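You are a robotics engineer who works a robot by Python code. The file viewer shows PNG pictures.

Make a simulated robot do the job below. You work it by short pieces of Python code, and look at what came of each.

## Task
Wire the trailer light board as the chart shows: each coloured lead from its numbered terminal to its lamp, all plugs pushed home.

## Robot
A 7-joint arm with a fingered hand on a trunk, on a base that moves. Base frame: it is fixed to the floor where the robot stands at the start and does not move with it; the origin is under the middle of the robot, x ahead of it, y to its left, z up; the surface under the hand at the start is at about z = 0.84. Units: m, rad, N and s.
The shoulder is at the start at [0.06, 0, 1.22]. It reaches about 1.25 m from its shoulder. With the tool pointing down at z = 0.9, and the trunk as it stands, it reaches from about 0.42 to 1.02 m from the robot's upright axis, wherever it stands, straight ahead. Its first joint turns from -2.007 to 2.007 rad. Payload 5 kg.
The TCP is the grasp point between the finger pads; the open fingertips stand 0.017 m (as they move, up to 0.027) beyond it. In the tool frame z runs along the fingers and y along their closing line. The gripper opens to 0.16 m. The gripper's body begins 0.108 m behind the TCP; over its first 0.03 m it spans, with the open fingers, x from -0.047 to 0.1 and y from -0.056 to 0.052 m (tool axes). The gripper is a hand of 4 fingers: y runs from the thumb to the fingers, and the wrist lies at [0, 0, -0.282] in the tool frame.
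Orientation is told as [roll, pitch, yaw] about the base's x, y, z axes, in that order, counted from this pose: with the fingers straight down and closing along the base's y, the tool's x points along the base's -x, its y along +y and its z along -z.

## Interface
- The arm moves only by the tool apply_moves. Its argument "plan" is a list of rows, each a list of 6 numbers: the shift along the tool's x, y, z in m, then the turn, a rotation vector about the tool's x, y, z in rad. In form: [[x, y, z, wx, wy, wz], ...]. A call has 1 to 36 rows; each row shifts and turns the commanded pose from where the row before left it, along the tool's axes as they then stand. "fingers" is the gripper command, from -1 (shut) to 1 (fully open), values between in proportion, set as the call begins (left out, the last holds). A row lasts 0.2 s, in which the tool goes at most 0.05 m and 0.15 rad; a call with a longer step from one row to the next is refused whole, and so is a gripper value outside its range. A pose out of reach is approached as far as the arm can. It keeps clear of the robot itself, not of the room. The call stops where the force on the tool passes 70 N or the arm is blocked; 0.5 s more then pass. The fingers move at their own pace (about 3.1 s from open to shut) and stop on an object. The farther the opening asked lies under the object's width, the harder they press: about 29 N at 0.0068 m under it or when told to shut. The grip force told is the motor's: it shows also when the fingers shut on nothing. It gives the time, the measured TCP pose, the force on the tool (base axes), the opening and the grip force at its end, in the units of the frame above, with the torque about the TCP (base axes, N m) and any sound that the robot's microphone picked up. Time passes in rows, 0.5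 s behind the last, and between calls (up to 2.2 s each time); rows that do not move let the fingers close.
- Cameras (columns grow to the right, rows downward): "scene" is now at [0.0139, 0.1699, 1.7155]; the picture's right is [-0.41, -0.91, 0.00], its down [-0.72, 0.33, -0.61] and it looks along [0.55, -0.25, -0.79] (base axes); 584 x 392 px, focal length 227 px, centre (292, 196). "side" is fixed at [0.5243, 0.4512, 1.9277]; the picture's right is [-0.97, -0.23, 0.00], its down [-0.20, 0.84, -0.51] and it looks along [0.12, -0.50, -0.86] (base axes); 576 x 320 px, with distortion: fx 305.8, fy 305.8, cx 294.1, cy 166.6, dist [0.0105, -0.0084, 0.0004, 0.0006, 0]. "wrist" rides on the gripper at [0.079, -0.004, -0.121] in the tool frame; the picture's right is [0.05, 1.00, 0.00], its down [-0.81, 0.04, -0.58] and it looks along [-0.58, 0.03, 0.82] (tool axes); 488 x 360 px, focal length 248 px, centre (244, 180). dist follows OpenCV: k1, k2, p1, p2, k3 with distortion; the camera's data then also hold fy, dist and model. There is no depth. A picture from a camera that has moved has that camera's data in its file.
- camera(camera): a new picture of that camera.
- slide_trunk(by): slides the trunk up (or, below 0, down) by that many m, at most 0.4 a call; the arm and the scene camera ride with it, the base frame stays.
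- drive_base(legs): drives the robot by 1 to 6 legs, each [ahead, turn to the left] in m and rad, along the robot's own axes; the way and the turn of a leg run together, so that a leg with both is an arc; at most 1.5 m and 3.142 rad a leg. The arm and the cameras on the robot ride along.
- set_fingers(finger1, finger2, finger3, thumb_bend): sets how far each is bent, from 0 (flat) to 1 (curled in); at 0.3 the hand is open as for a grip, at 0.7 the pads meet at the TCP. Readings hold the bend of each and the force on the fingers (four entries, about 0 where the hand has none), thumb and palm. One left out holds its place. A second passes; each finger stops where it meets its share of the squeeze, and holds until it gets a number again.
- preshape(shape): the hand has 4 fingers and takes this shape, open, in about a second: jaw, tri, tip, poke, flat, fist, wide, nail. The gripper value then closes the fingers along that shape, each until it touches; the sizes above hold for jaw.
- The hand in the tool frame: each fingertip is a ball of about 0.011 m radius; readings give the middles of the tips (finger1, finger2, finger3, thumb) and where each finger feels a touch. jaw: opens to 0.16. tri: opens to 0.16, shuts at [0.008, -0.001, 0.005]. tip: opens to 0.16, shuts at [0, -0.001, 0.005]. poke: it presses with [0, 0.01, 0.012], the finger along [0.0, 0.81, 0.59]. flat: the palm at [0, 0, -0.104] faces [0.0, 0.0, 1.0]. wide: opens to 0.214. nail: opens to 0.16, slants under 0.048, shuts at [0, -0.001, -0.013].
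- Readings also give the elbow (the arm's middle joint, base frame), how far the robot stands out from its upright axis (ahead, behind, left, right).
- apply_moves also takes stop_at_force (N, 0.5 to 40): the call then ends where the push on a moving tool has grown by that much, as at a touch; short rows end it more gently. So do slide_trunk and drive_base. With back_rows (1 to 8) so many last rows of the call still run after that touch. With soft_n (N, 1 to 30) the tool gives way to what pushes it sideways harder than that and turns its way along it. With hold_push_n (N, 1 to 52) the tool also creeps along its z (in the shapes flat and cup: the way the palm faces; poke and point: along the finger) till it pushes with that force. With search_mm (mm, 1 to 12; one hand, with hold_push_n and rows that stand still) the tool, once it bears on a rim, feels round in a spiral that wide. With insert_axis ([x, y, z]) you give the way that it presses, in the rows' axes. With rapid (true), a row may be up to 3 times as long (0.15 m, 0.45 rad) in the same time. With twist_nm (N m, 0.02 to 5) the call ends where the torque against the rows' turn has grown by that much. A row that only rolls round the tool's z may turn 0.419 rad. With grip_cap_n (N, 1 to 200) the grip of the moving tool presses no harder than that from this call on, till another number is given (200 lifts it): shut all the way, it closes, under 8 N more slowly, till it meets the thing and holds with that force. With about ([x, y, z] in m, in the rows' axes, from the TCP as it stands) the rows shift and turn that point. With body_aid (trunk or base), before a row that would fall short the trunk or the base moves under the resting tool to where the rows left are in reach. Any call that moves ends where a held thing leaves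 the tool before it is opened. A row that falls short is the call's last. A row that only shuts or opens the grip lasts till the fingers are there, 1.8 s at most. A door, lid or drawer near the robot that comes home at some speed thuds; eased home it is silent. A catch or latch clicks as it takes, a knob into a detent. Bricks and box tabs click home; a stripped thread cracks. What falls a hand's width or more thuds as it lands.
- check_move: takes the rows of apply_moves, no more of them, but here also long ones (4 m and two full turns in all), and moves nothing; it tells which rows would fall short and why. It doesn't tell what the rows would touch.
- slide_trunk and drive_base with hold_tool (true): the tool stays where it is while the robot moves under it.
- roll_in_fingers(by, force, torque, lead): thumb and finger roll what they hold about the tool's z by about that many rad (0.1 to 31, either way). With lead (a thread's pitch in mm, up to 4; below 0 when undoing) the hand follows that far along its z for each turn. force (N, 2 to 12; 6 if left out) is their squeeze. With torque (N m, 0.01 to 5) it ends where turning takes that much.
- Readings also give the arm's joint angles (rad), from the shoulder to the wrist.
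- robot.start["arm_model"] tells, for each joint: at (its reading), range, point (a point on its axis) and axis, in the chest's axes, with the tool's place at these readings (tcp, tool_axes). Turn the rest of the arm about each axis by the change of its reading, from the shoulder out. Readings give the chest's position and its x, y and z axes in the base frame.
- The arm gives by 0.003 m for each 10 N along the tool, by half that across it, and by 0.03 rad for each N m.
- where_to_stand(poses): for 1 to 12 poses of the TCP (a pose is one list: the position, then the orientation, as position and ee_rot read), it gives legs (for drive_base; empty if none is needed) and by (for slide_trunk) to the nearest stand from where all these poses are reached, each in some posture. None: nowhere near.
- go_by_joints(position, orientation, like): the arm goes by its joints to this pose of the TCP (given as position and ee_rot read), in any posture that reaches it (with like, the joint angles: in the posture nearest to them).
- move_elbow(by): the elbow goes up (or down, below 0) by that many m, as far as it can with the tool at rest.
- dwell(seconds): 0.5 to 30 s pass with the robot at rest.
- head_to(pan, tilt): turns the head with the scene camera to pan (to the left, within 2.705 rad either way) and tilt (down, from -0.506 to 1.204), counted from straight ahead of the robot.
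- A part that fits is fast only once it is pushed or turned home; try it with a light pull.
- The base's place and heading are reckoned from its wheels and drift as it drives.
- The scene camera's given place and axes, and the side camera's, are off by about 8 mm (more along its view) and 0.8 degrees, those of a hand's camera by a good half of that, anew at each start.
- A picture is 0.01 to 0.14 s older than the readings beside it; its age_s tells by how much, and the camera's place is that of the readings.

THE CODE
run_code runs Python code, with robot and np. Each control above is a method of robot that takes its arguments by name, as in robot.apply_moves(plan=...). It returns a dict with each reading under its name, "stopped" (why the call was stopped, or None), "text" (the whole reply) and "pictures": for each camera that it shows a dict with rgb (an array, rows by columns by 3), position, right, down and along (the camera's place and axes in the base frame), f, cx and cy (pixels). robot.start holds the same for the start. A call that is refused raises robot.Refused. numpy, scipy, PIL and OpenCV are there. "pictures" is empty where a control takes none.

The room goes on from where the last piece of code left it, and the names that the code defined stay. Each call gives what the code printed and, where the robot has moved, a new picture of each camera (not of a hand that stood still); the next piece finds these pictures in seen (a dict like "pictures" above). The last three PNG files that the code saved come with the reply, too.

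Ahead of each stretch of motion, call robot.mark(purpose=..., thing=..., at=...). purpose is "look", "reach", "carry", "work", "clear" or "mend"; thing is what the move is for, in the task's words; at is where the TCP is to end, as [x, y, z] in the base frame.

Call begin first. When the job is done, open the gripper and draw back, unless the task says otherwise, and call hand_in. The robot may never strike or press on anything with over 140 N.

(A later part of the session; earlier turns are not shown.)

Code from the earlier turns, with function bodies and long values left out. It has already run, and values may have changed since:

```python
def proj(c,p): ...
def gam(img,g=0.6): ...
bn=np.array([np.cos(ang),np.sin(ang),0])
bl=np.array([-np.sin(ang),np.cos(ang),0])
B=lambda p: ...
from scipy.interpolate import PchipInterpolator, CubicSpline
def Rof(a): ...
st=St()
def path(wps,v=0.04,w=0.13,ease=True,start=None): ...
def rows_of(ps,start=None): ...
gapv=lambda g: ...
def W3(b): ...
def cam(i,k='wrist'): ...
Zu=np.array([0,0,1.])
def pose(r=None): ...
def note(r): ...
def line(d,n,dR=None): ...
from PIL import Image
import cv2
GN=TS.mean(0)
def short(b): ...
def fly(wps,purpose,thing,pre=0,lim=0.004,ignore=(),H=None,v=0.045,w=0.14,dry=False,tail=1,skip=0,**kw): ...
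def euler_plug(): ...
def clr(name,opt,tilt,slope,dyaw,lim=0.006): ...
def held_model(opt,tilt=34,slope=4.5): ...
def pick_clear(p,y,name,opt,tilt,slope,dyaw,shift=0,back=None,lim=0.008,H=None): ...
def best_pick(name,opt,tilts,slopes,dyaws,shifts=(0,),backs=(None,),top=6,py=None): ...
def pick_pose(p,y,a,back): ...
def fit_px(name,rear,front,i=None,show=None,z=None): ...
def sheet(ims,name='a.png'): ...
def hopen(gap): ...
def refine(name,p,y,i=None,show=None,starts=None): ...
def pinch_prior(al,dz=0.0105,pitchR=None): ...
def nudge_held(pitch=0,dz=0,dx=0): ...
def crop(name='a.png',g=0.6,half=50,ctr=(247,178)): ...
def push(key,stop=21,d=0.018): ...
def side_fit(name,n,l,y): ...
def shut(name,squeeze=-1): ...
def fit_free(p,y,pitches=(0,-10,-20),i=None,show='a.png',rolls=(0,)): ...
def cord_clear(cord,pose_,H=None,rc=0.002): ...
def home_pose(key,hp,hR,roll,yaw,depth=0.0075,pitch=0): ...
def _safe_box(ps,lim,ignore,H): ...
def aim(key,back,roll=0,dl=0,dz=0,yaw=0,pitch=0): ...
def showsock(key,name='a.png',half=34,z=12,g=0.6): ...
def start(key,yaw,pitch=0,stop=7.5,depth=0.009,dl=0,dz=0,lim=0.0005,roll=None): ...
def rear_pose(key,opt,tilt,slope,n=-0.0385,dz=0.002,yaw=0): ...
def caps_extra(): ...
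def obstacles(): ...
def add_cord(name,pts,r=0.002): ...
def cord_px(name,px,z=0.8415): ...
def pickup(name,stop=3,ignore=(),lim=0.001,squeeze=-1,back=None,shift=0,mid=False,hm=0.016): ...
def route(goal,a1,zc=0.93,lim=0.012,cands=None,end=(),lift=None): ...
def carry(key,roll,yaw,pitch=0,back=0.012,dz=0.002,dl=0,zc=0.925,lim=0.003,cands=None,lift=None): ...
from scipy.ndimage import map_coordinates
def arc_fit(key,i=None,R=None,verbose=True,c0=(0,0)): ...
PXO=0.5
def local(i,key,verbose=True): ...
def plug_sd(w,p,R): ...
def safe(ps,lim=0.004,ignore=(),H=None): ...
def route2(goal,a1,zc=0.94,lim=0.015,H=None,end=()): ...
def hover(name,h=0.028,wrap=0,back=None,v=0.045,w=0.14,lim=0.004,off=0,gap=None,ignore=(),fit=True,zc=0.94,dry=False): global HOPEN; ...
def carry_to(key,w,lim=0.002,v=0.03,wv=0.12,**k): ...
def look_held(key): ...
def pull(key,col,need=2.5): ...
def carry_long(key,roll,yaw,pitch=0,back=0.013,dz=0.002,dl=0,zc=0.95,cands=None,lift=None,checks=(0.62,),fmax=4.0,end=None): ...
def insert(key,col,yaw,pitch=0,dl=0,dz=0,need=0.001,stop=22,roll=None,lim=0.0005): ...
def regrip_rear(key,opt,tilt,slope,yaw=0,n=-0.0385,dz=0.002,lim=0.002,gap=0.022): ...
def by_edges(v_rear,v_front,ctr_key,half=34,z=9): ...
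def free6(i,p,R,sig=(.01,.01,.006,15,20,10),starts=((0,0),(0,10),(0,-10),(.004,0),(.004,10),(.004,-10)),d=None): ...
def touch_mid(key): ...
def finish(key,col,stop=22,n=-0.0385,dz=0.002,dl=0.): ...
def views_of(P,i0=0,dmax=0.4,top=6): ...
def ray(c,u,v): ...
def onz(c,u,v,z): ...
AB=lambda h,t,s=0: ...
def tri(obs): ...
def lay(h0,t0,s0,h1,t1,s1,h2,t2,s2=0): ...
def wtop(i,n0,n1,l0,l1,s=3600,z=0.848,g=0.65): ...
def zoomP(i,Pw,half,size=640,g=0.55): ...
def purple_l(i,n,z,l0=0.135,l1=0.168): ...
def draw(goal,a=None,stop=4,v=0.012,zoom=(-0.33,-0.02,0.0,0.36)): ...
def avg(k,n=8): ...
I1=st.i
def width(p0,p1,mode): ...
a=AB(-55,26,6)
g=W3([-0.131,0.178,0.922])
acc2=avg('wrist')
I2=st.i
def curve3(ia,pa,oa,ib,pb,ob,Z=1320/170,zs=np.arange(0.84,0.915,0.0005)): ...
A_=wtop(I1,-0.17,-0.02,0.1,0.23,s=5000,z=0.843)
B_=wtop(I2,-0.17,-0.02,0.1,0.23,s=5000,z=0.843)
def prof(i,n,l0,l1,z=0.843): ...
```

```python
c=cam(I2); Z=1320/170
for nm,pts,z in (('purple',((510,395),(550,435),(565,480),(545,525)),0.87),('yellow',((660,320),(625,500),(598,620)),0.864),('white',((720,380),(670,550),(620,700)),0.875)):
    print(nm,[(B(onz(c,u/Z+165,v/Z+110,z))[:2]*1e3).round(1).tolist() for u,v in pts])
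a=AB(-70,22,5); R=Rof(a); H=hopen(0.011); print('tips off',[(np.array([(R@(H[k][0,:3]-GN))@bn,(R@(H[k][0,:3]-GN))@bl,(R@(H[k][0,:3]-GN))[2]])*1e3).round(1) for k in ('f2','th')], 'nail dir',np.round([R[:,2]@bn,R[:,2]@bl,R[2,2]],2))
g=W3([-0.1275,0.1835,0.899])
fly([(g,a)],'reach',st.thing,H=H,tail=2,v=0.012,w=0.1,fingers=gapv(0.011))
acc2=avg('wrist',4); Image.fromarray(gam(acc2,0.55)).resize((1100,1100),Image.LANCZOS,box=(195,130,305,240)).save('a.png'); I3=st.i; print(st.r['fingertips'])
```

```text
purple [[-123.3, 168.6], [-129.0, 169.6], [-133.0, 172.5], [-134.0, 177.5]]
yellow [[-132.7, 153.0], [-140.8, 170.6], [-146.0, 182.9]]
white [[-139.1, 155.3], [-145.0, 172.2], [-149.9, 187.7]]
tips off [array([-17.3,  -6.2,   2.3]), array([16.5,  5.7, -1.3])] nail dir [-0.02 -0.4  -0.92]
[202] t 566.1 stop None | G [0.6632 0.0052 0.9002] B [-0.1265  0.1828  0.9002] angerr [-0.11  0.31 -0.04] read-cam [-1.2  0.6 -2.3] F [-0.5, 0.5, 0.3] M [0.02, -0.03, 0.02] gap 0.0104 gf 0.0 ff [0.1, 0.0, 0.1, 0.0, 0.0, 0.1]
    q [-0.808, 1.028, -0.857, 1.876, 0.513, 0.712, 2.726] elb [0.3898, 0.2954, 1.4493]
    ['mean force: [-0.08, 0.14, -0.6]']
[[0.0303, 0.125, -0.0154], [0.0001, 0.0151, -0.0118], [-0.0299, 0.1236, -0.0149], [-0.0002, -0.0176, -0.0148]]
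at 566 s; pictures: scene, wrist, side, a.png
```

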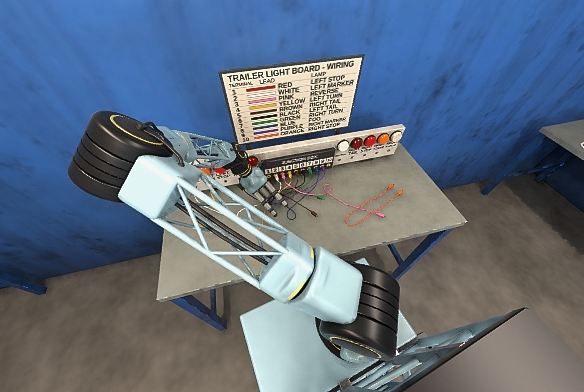

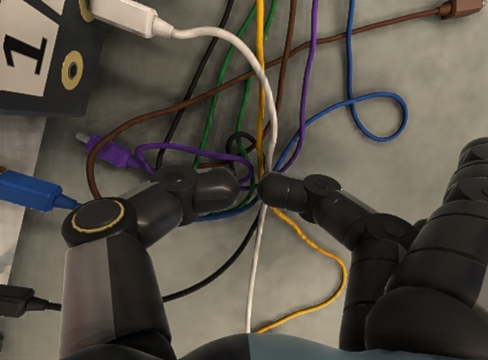

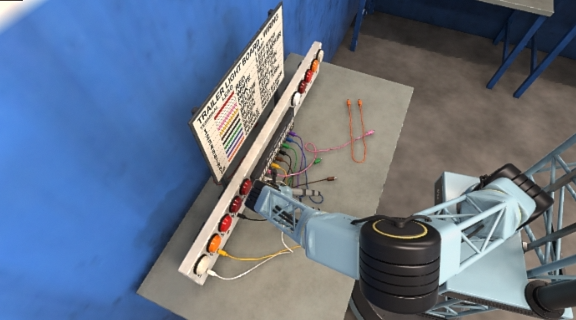

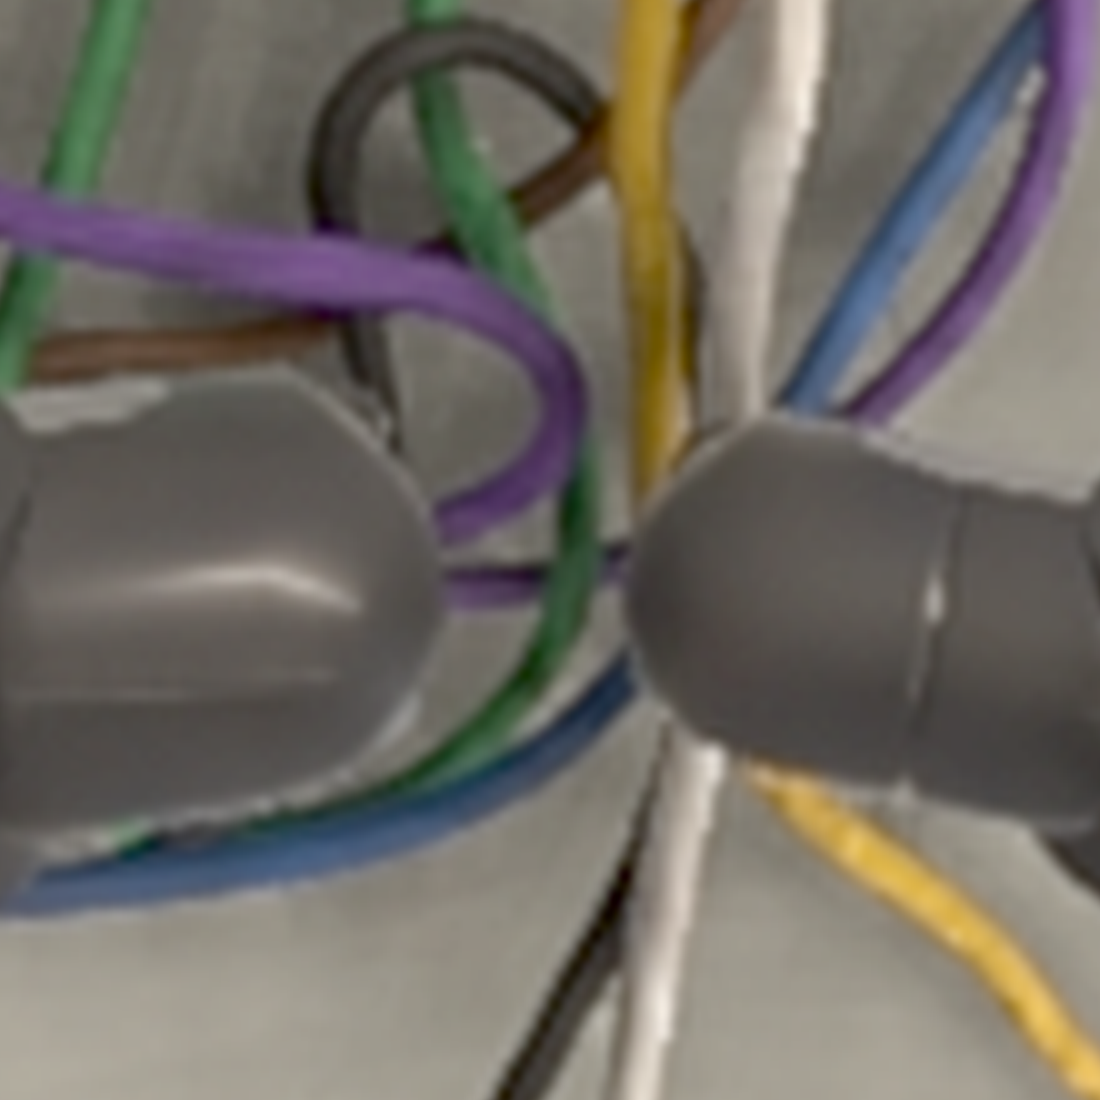

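```python
c=cam(I3); ap=onz(c,195+56.3,130+40.5,0.868); ye=onz(c,195+65.0,130+42,0.862); print('apex',B(ap),'yellow',B(ye))
R=pose()[1]; nail=np.array([0,0.0042,-0.003]); tgt=ap.copy(); tgt[2]=0.8625; d=tgt-(pose()[0]+R@nail); print((np.array([d@bn,d@bl,d[2]])*1e3).round(1))
r=robot.apply_moves(plan=line(d*[1,1,0.35],2)+line(d*[0,0,0.65],4)+[[0.]*6],stop_at_force=4); note(r)
acc2=avg('wrist',4); Image.fromarray(gam(acc2,0.5)).resize((1100,1100),Image.LANCZOS,box=(195,130,305,240)).save('a.png')
```

```text
apex [-0.1335  0.1746  0.868 ] yellow [-0.1418  0.1741  0.862 ]
[ -1.1  -2.4 -29.7]
[203] t 568.0 stop None | G [0.6617 0.0027 0.8704] B [-0.1276  0.1802  0.8704] angerr [-0.02  0.22 -0.02] read-cam [-0.8  0.8  0. ] F [0.0, -0.3, 0.3] M [0.01, -0.05, 0.01] gap 0.0101 gf 0.0 ff [0.1, 0.1, 0.0, 0.1, 0.0, 0.0]
    q [-0.787, 1.066, -0.824, 1.869, 0.539, 0.675, 2.721] elb [0.4014, 0.2943, 1.4311]
at 568 s; pictures: scene, wrist, side, a.png
```

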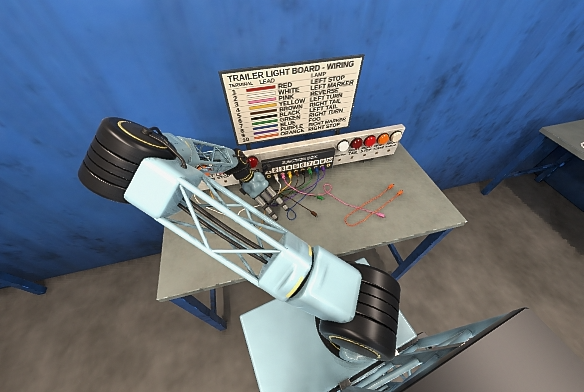

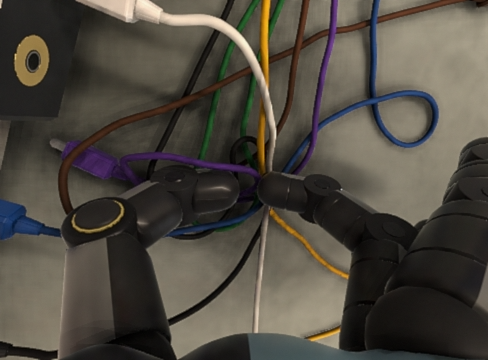

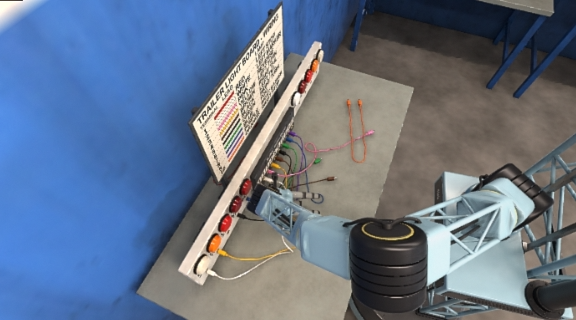

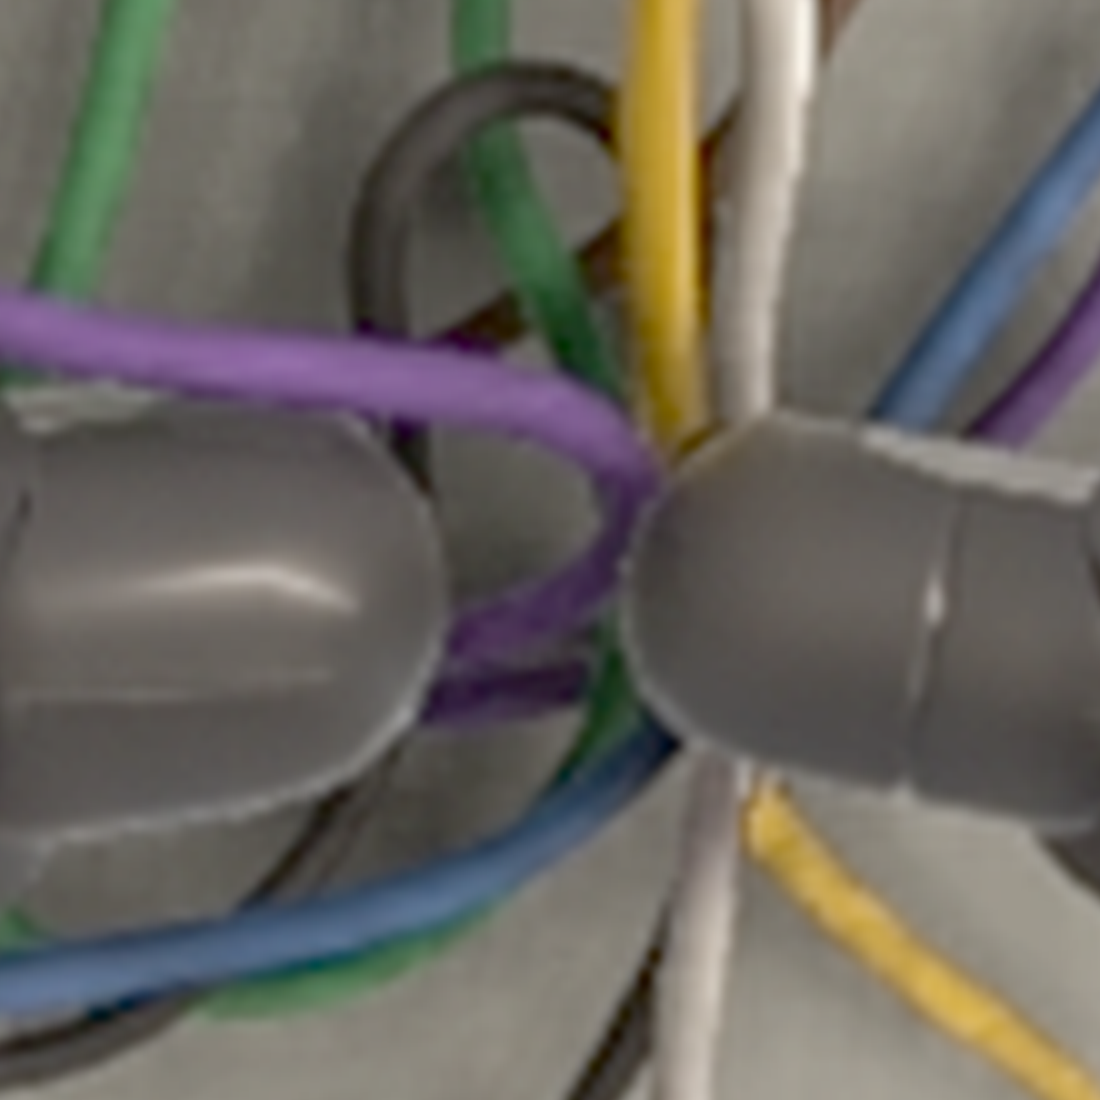

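```python
robot.mark(purpose='carry',thing=st.thing,at=[float(x) for x in pose()[0]+Zu*0.025])
r=robot.apply_moves(plan=[[0.]*6]*3+line(Zu*0.025,4)+[[0.]*6],fingers=-1); note(r); print(r['fingertips'])
acc2=avg('wrist',4); Image.fromarray(gam(acc2,0.5)).resize((1200,1000),Image.LANCZOS,box=(130,90,322,250)).save('a.png')
```

```text
[204] t 570.4 stop None | G [0.662  0.0043 0.8955] B [-0.1276  0.1818  0.8955] angerr [-0.11  0.32  0.01] read-cam [-1.4 -0.6  0.8] F [0.5, 0.1, 0.1] M [-0.02, -0.02, 0.04] gap 0.0001 gf 29.2 ff [0.0, 0.0, 0.1, 0.0, 0.0, 0.1]
    q [-0.806, 1.031, -0.855, 1.878, 0.518, 0.707, 2.721] elb [0.3908, 0.2964, 1.4487]
[[0.0301, 0.0972, 0.004], [0.0003, 0.0073, -0.0102], [-0.03, 0.0977, 0.0029], [0.0005, -0.0106, -0.0132]]
at 570 s; pictures: scene, wrist, side, a.png
```

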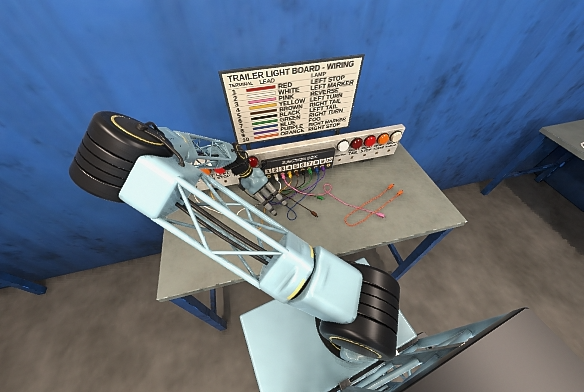

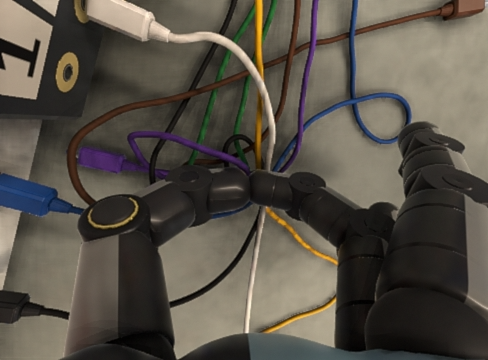

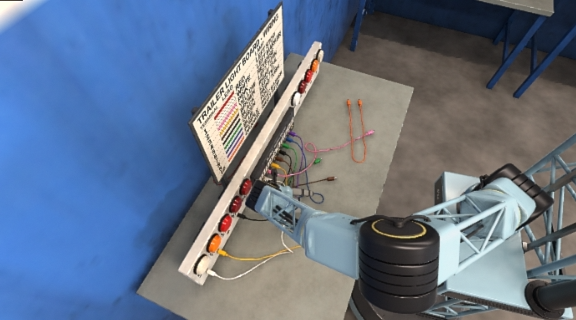

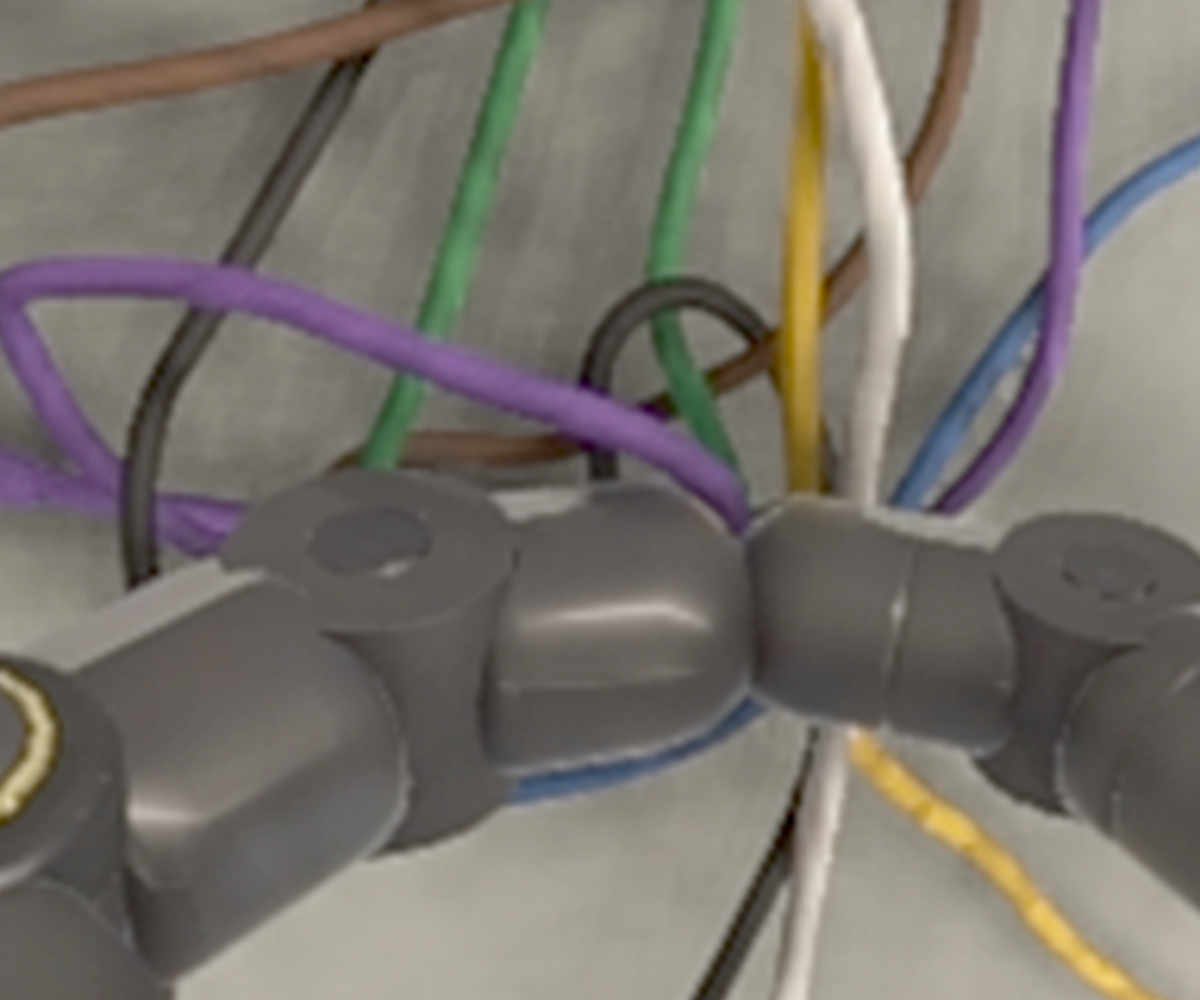

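```python
draw((-0.125,0.185,1.04),AB(-55,48,8),stop=3.5,v=0.015)
Image.fromarray(gam(avg('wrist',4),0.55)).resize((1320,990),Image.LANCZOS,box=(150,160,350,310)).save('a.png')
Image.fromarray(gam(avg('scene',4),0.7)).resize((1200,900),Image.LANCZOS,box=(215,140,335,230)).save('b.png')
```

```text
[205] t 576.8 stop None | G [0.6643 0.0052 1.0399] B [-0.1254  0.183   1.0399] angerr [ 0.32 -0.16 -0.08] read-cam [-0.3  1.1 -0. ] F [0.2, 0.4, -1.0] M [0.0, 0.0, -0.01] gap 0.0001 gf 28.9 ff [0.0, 0.0, 0.1, 0.0, 0.0, 0.0]
    q [-1.232, 1.173, -1.264, 1.997, 0.368, 0.653, 2.66] elb [0.2506, 0.4271, 1.3977]
at 577 s; pictures: scene, wrist, side, a.png, b.png
```

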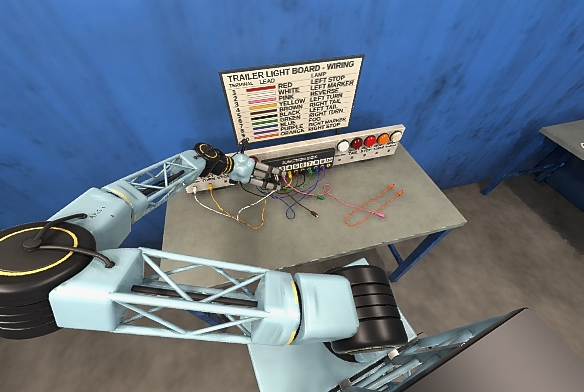

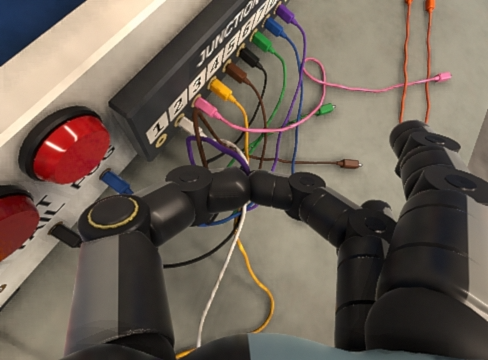

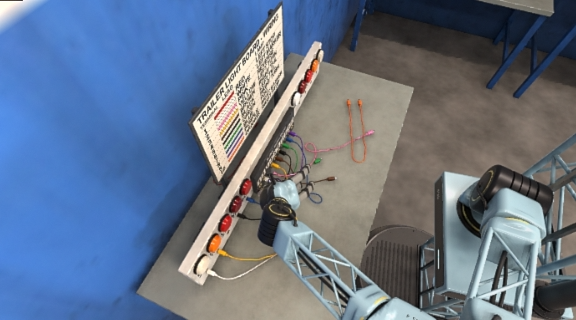

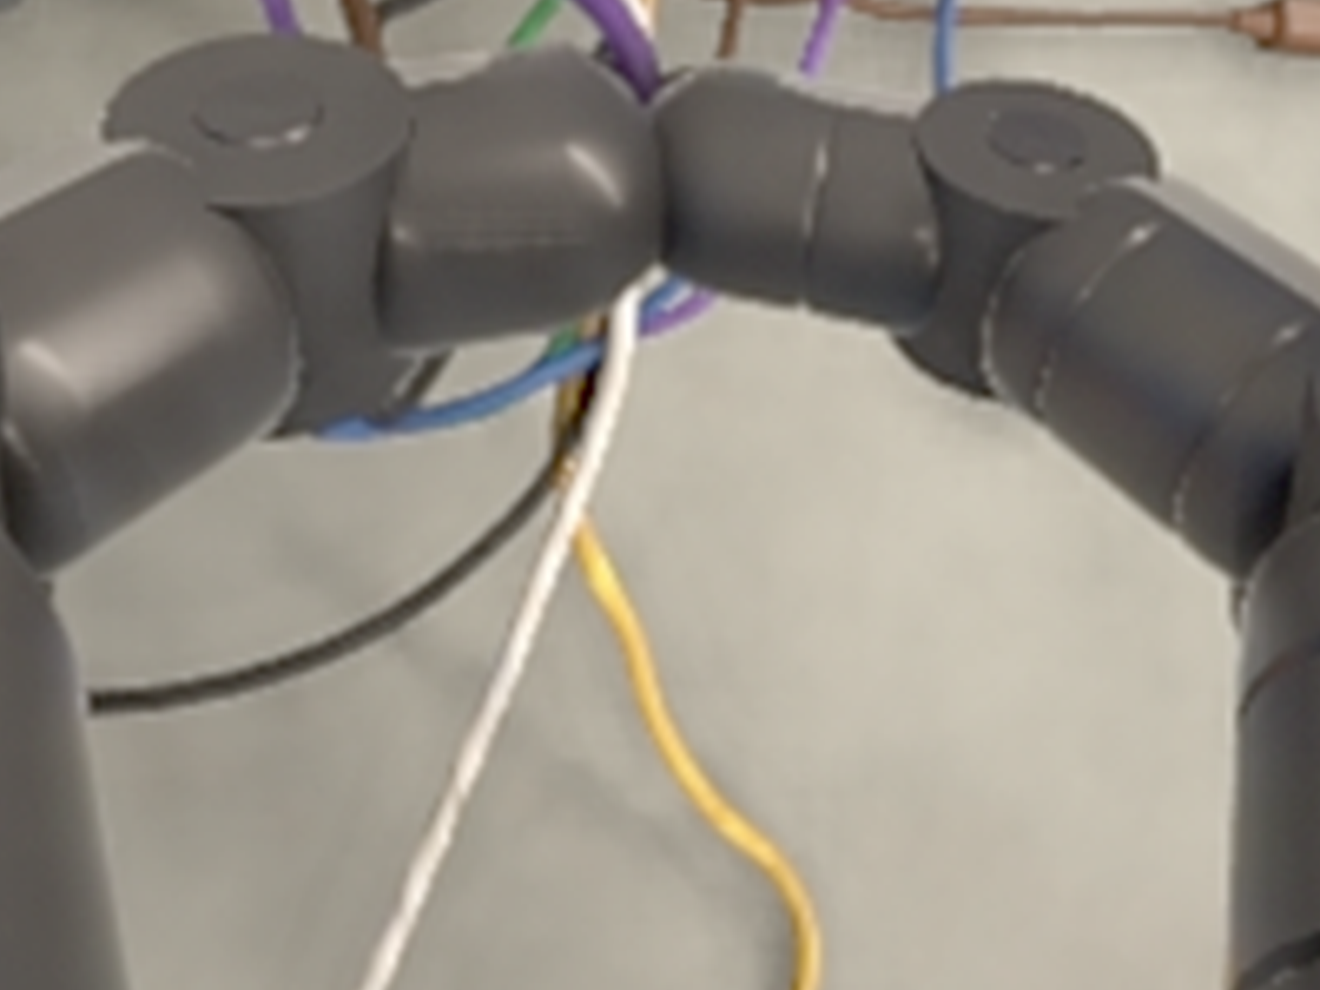

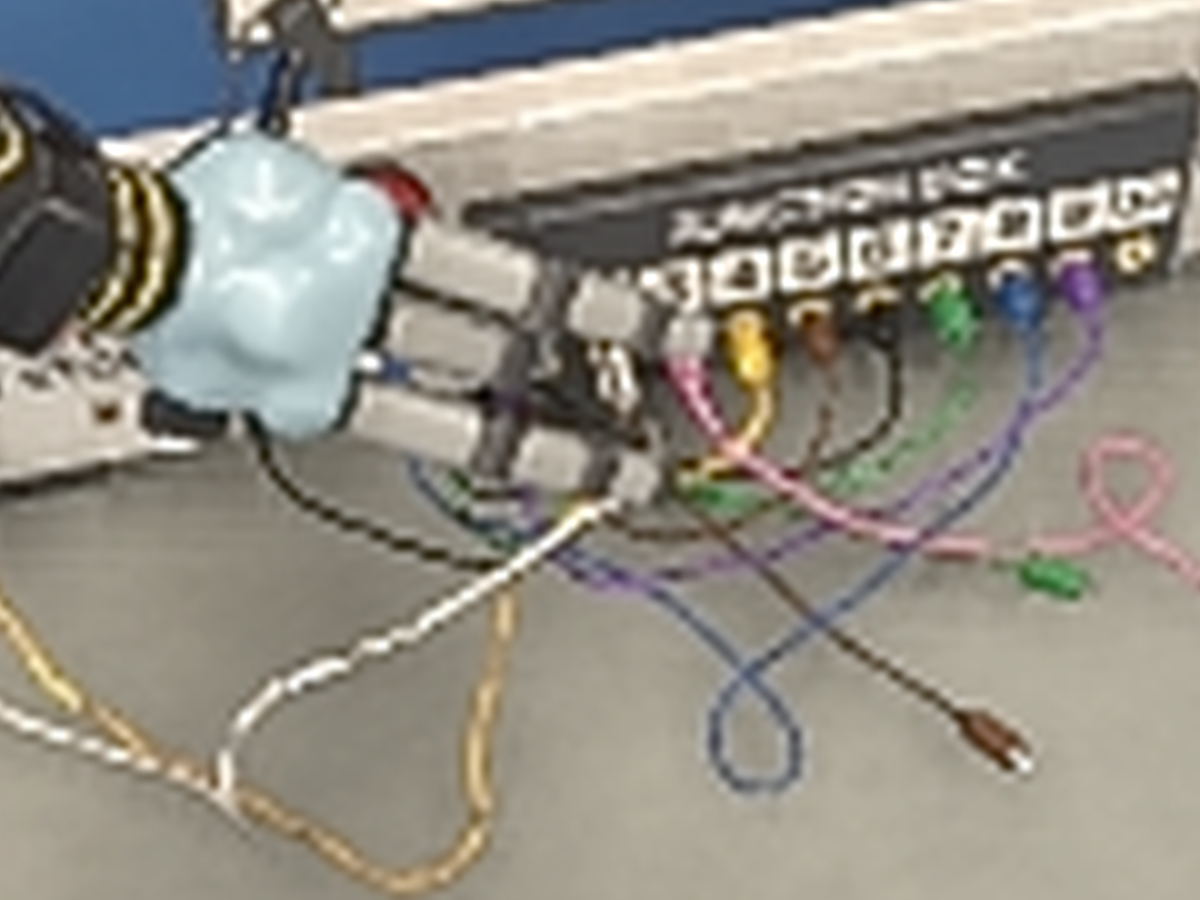

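```python
a=AB(-40,14,4); ps=path([(W3((-0.118,0.195,1.06)),a)],0.015,0.12); rows=rows_of(ps); t=robot.check_move(plan=rows)['text']; print(t[:100],short(safe(ps,0.01)))
if not t.startswith('every'): raise SystemExit
robot.mark(purpose='carry',thing=st.thing,at=[float(x) for x in ps[-1][0]])
r=robot.apply_moves(plan=rows+[[0.]*6]); st.a=np.array(a); note(r)
Image.fromarray(gam(avg('wrist',4),0.55)).resize((1320,1100),Image.LANCZOS,box=(150,60,330,210)).save('a.png')
Image.fromarray(gam(avg('scene',4),0.7)).resize((1200,900),Image.LANCZOS,box=(215,140,335,230)).save('b.png')
Image.fromarray(gam(avg('side',4),0.6)).resize((1000,1000),Image.LANCZOS,box=(245,165,315,235)).save('c.png')
```

```text
every row is in reach
fingertips at the last pose, as now bent (base frame): [[0.619, -0.069, 1.063] {}
[206] t 578.8 stop None | G [0.6723 0.0169 1.0581] B [-0.1196  0.1959  1.0581] angerr [-0.1  -0.14 -0.03] read-cam [-1.2 -0.4  1.5] F [0.7, -0.1, -2.2] M [0.07, 0.01, -0.03] gap 0.0001 gf 28.8 ff [0.1, 0.1, 0.1, 0.1, 0.0, 0.0]
    q [-0.883, 0.712, -0.977, 1.944, 0.433, 0.754, 2.173] elb [0.3055, 0.2442, 1.5759]
at 579 s; pictures: scene, wrist, side, a.png, b.png, c.png
```

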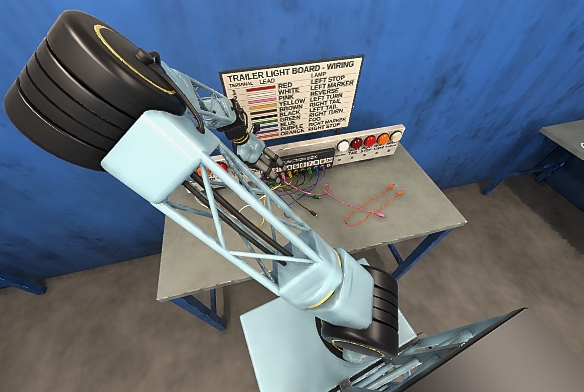

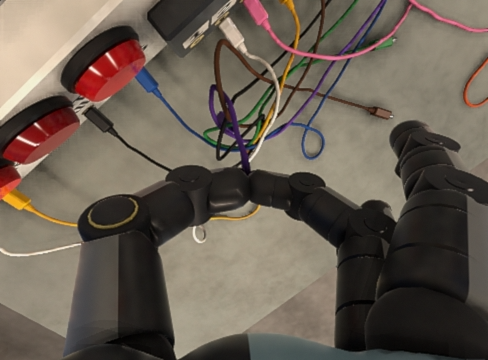

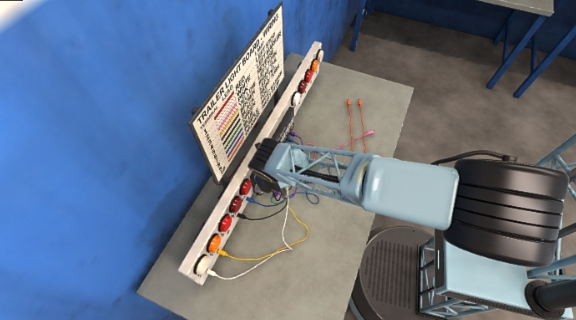

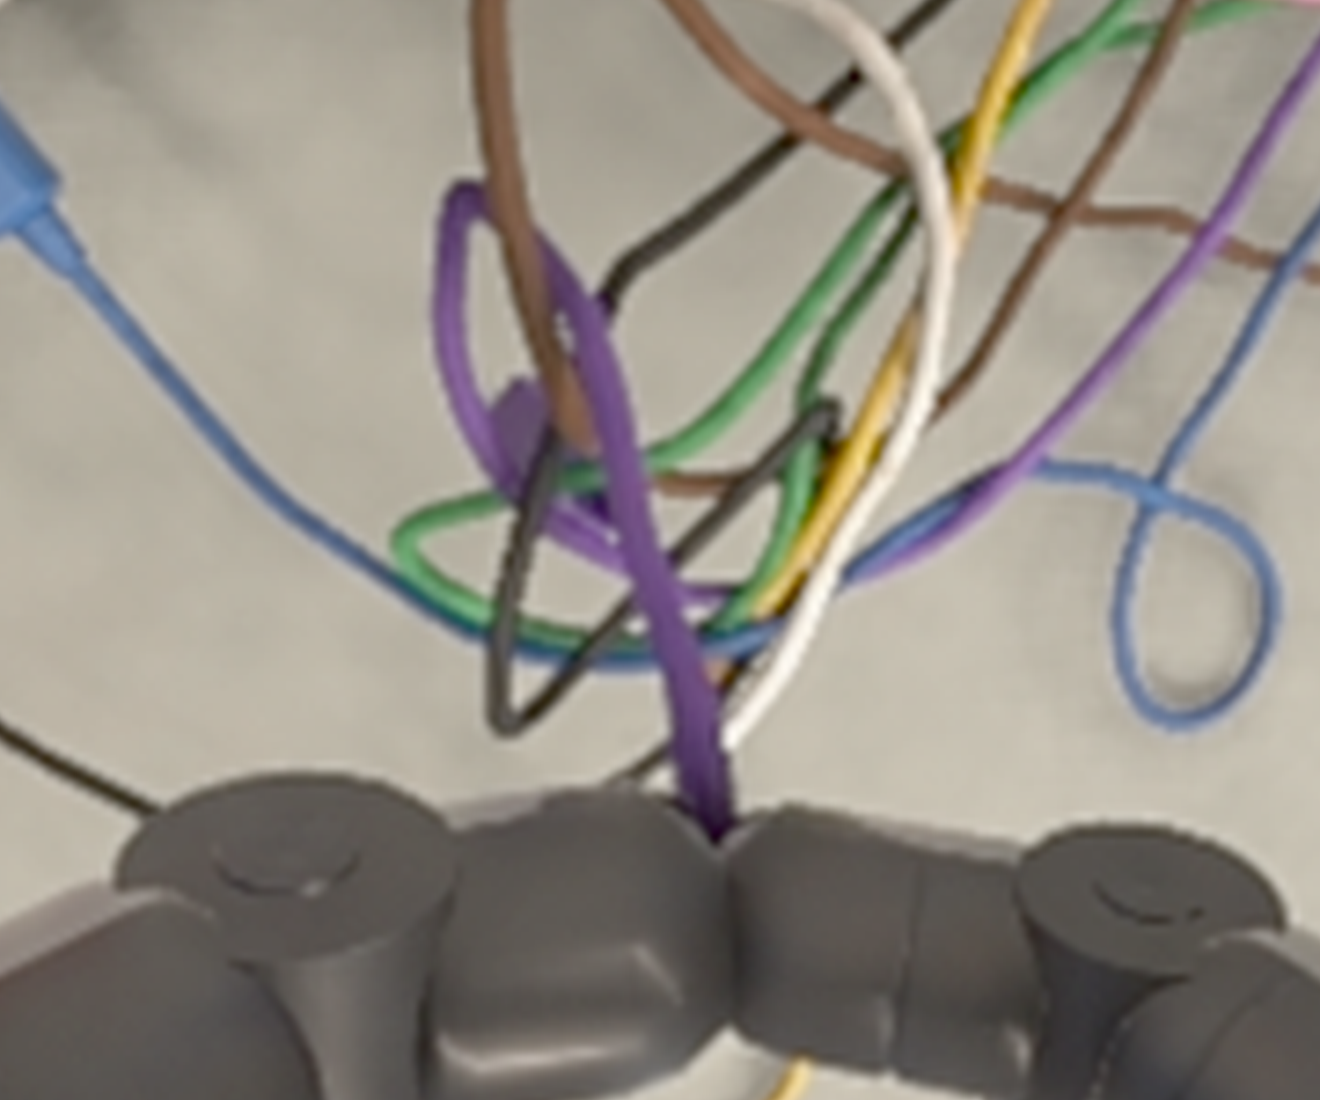

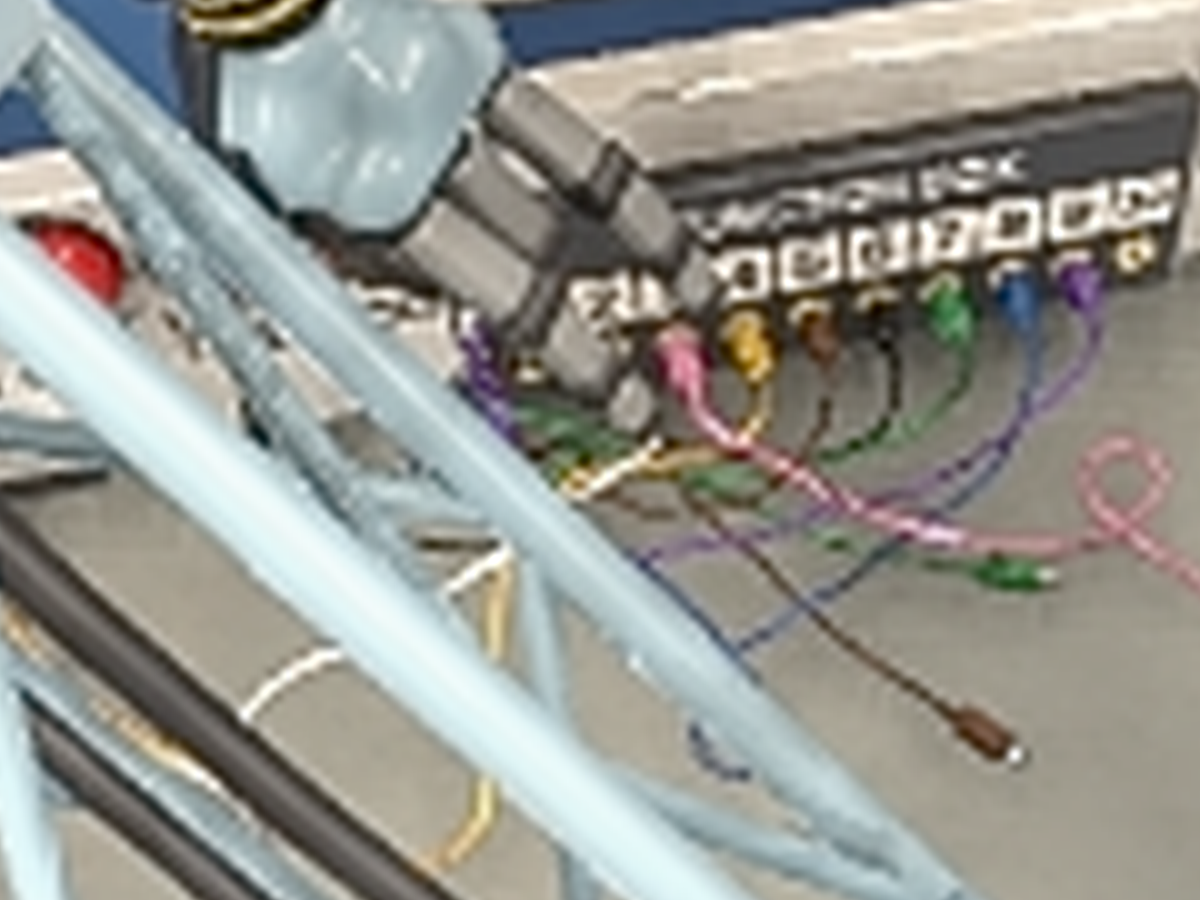

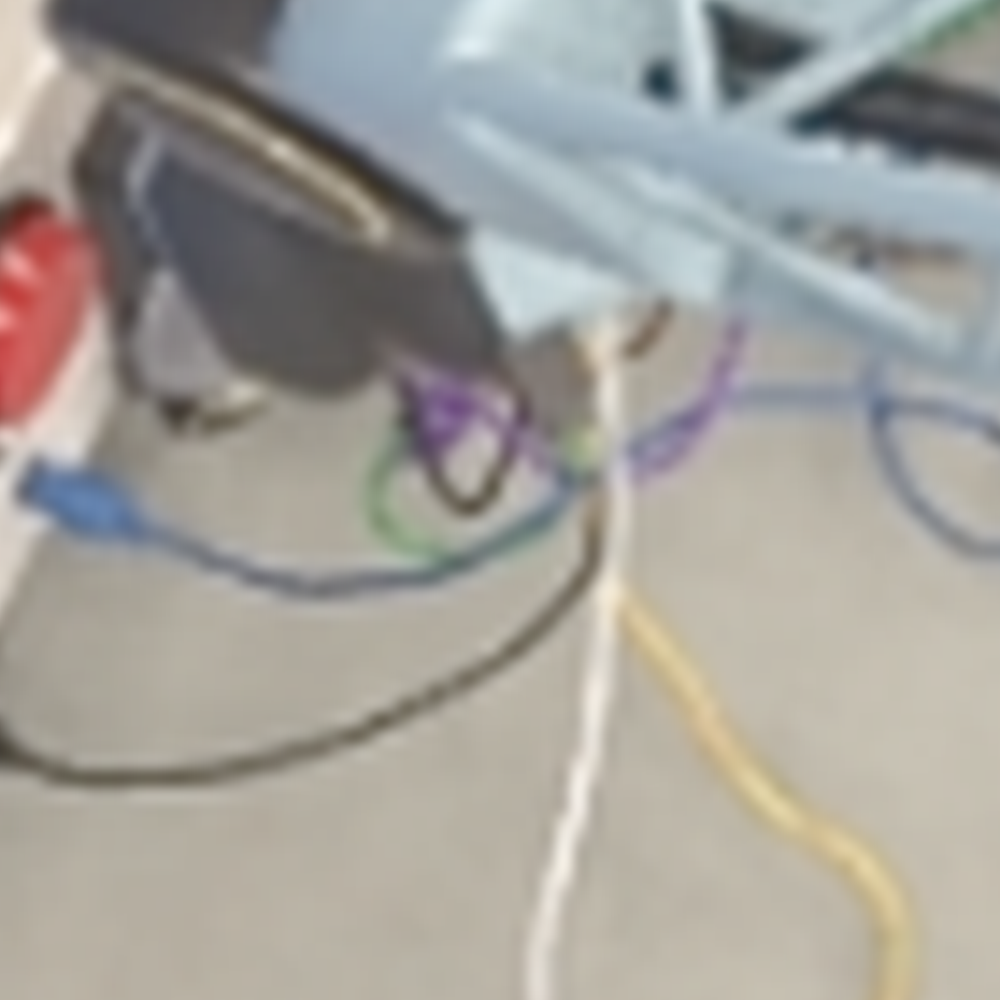

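```python
W=lambda x,y:('wrist',150+x/7.333,60+y/7.333); S=lambda x,y:('side',245+x/14.286,165+y/14.286)
for nm,o in (('plug',[W(545,440),S(440,415)]),('black loop tip',[W(510,730),S(470,510)]),('green left',[W(400,540),S(375,490)]),('blue FOG boot',[W(75,260),S(150,528)]),('corner',[W(760,630),S(590,480)])):
    print(nm,B(tri(o)))
print(st.r['text'][:200])
Image.fromarray(gam(avg('wrist',10),0.5)).resize((1320,1320),Image.LANCZOS,box=(200,90,260,150)).save('a.png')
r=robot.dwell(seconds=0.5); print(r['force'])
```

```text
plug [-0.0993  0.1817  0.9369]
black loop tip [-0.122   0.2099  0.9568]
green left [-0.0951  0.2068  0.9402]
blue FOG boot [-0.0376  0.2216  0.8978]
corner [-0.141   0.177   0.9267]
t: 578.8
position: [0.6704, 0.0118, 1.0476]
ee_rot: [0.144, 0.246, 2.289]
force: [0.7, -0.1, -2.2]
moment: [0.07, 0.01, -0.03]
finger_gap: 0.0001
grasp_force: 28.8
shape: nail
bend: [0.27, 0.75, 0.27,
[0.2, -1.8, -1.2]
at 579 s; pictures: scene, wrist, side, a.png
```

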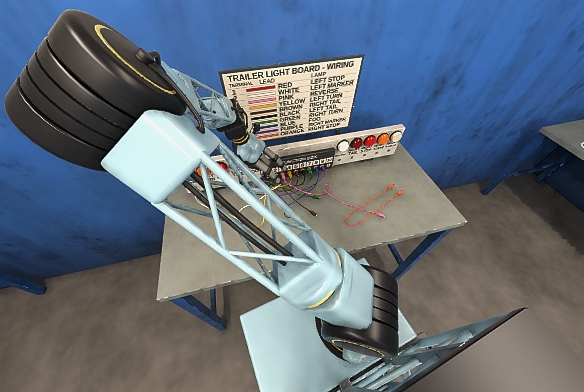

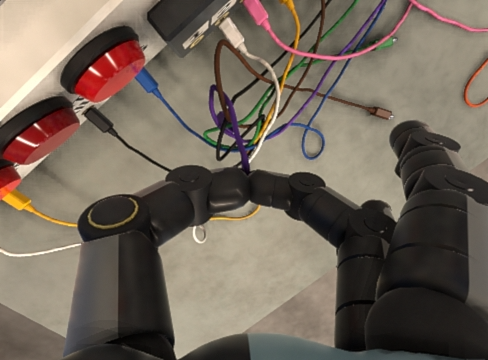

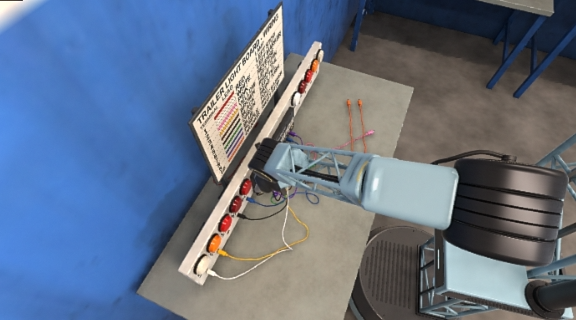

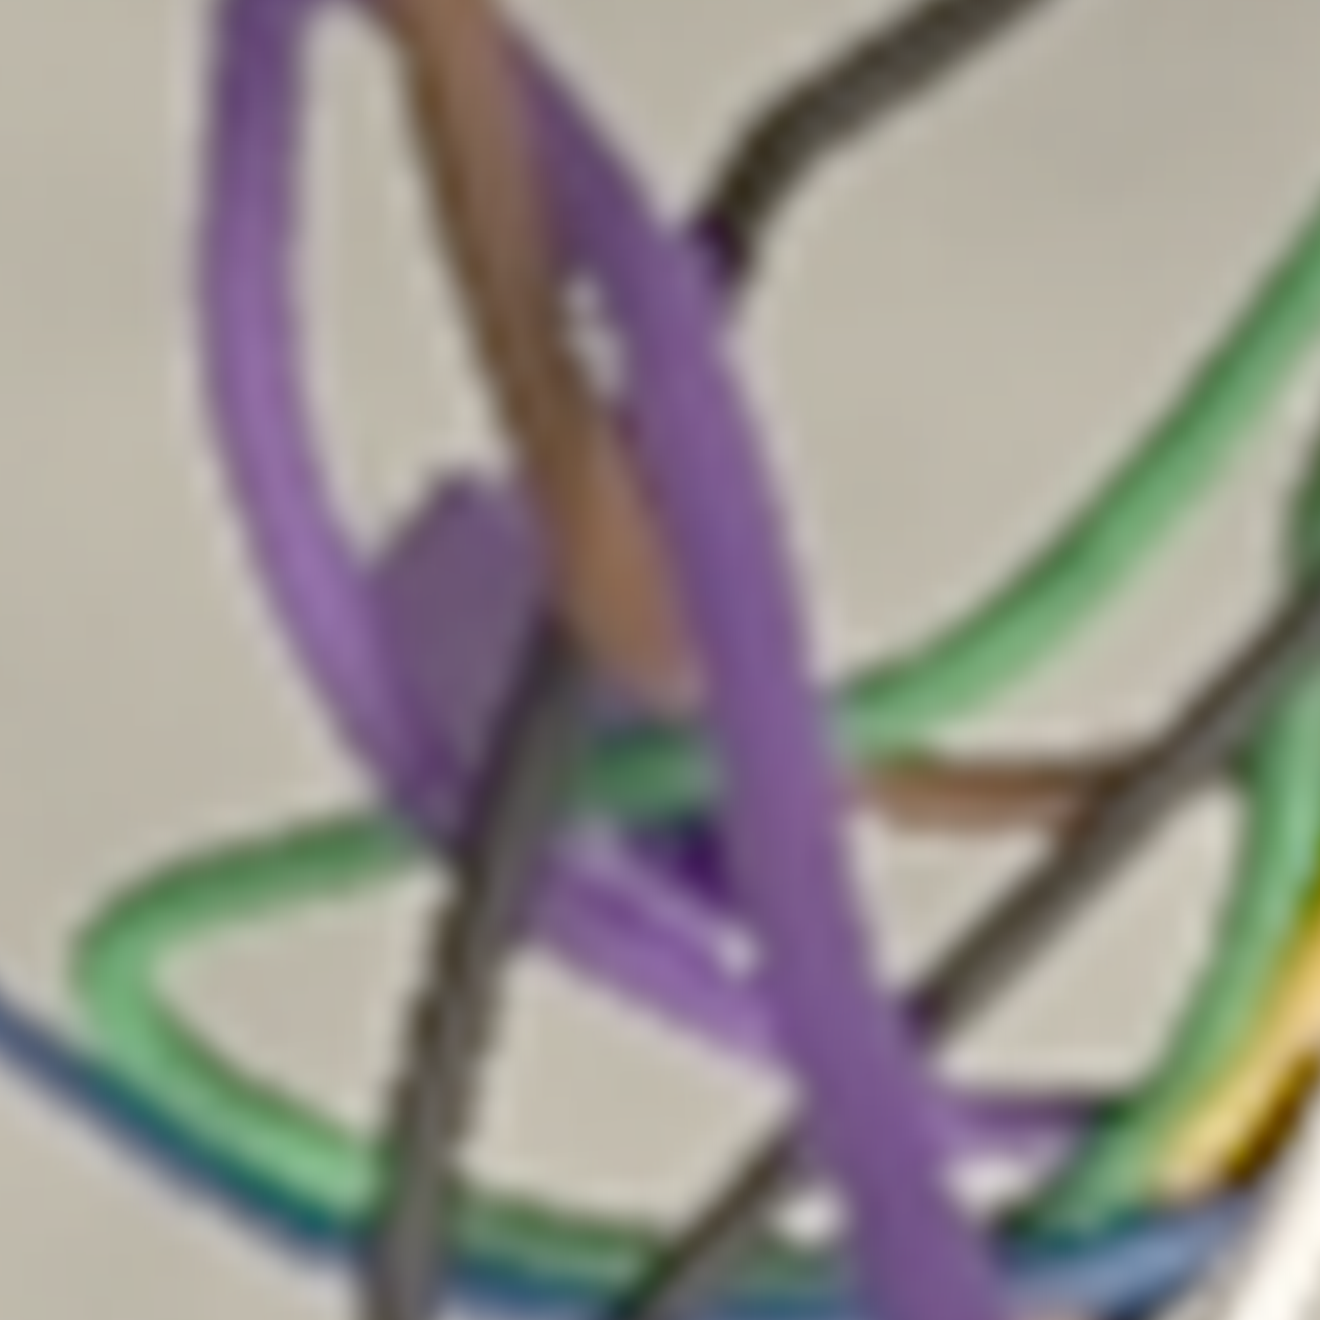

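```python
def views():
    Image.fromarray(gam(avg('wrist',4),0.55)).resize((1320,1100),Image.LANCZOS,box=(150,60,330,210)).save('a.png')
    Image.fromarray(gam(avg('side',4),0.6)).resize((1000,1000),Image.LANCZOS,box=(245,160,325,240)).save('b.png')
draw((-0.14,0.19,1.10),AB(-40,12,4),stop=3,v=0.01); views()
```

```text
[207] t 581.5 stop None | G [0.652  0.0131 1.101 ] B [-0.139   0.1887  1.101 ] angerr [-0.39 -0.    0.13] read-cam [-0.9  0.7  1.2] F [0.1, -0.5, -1.2] M [-0.01, -0.01, 0.02] gap 0.0001 gf 29.3 ff [0.0, 0.1, 0.0, 0.0, 0.0, 0.0]
    q [-0.927, 0.634, -1.035, 1.963, 0.38, 0.829, 2.175] elb [0.2781, 0.2257, 1.6055]
at 582 s; pictures: scene, wrist, side, a.png, b.png
```

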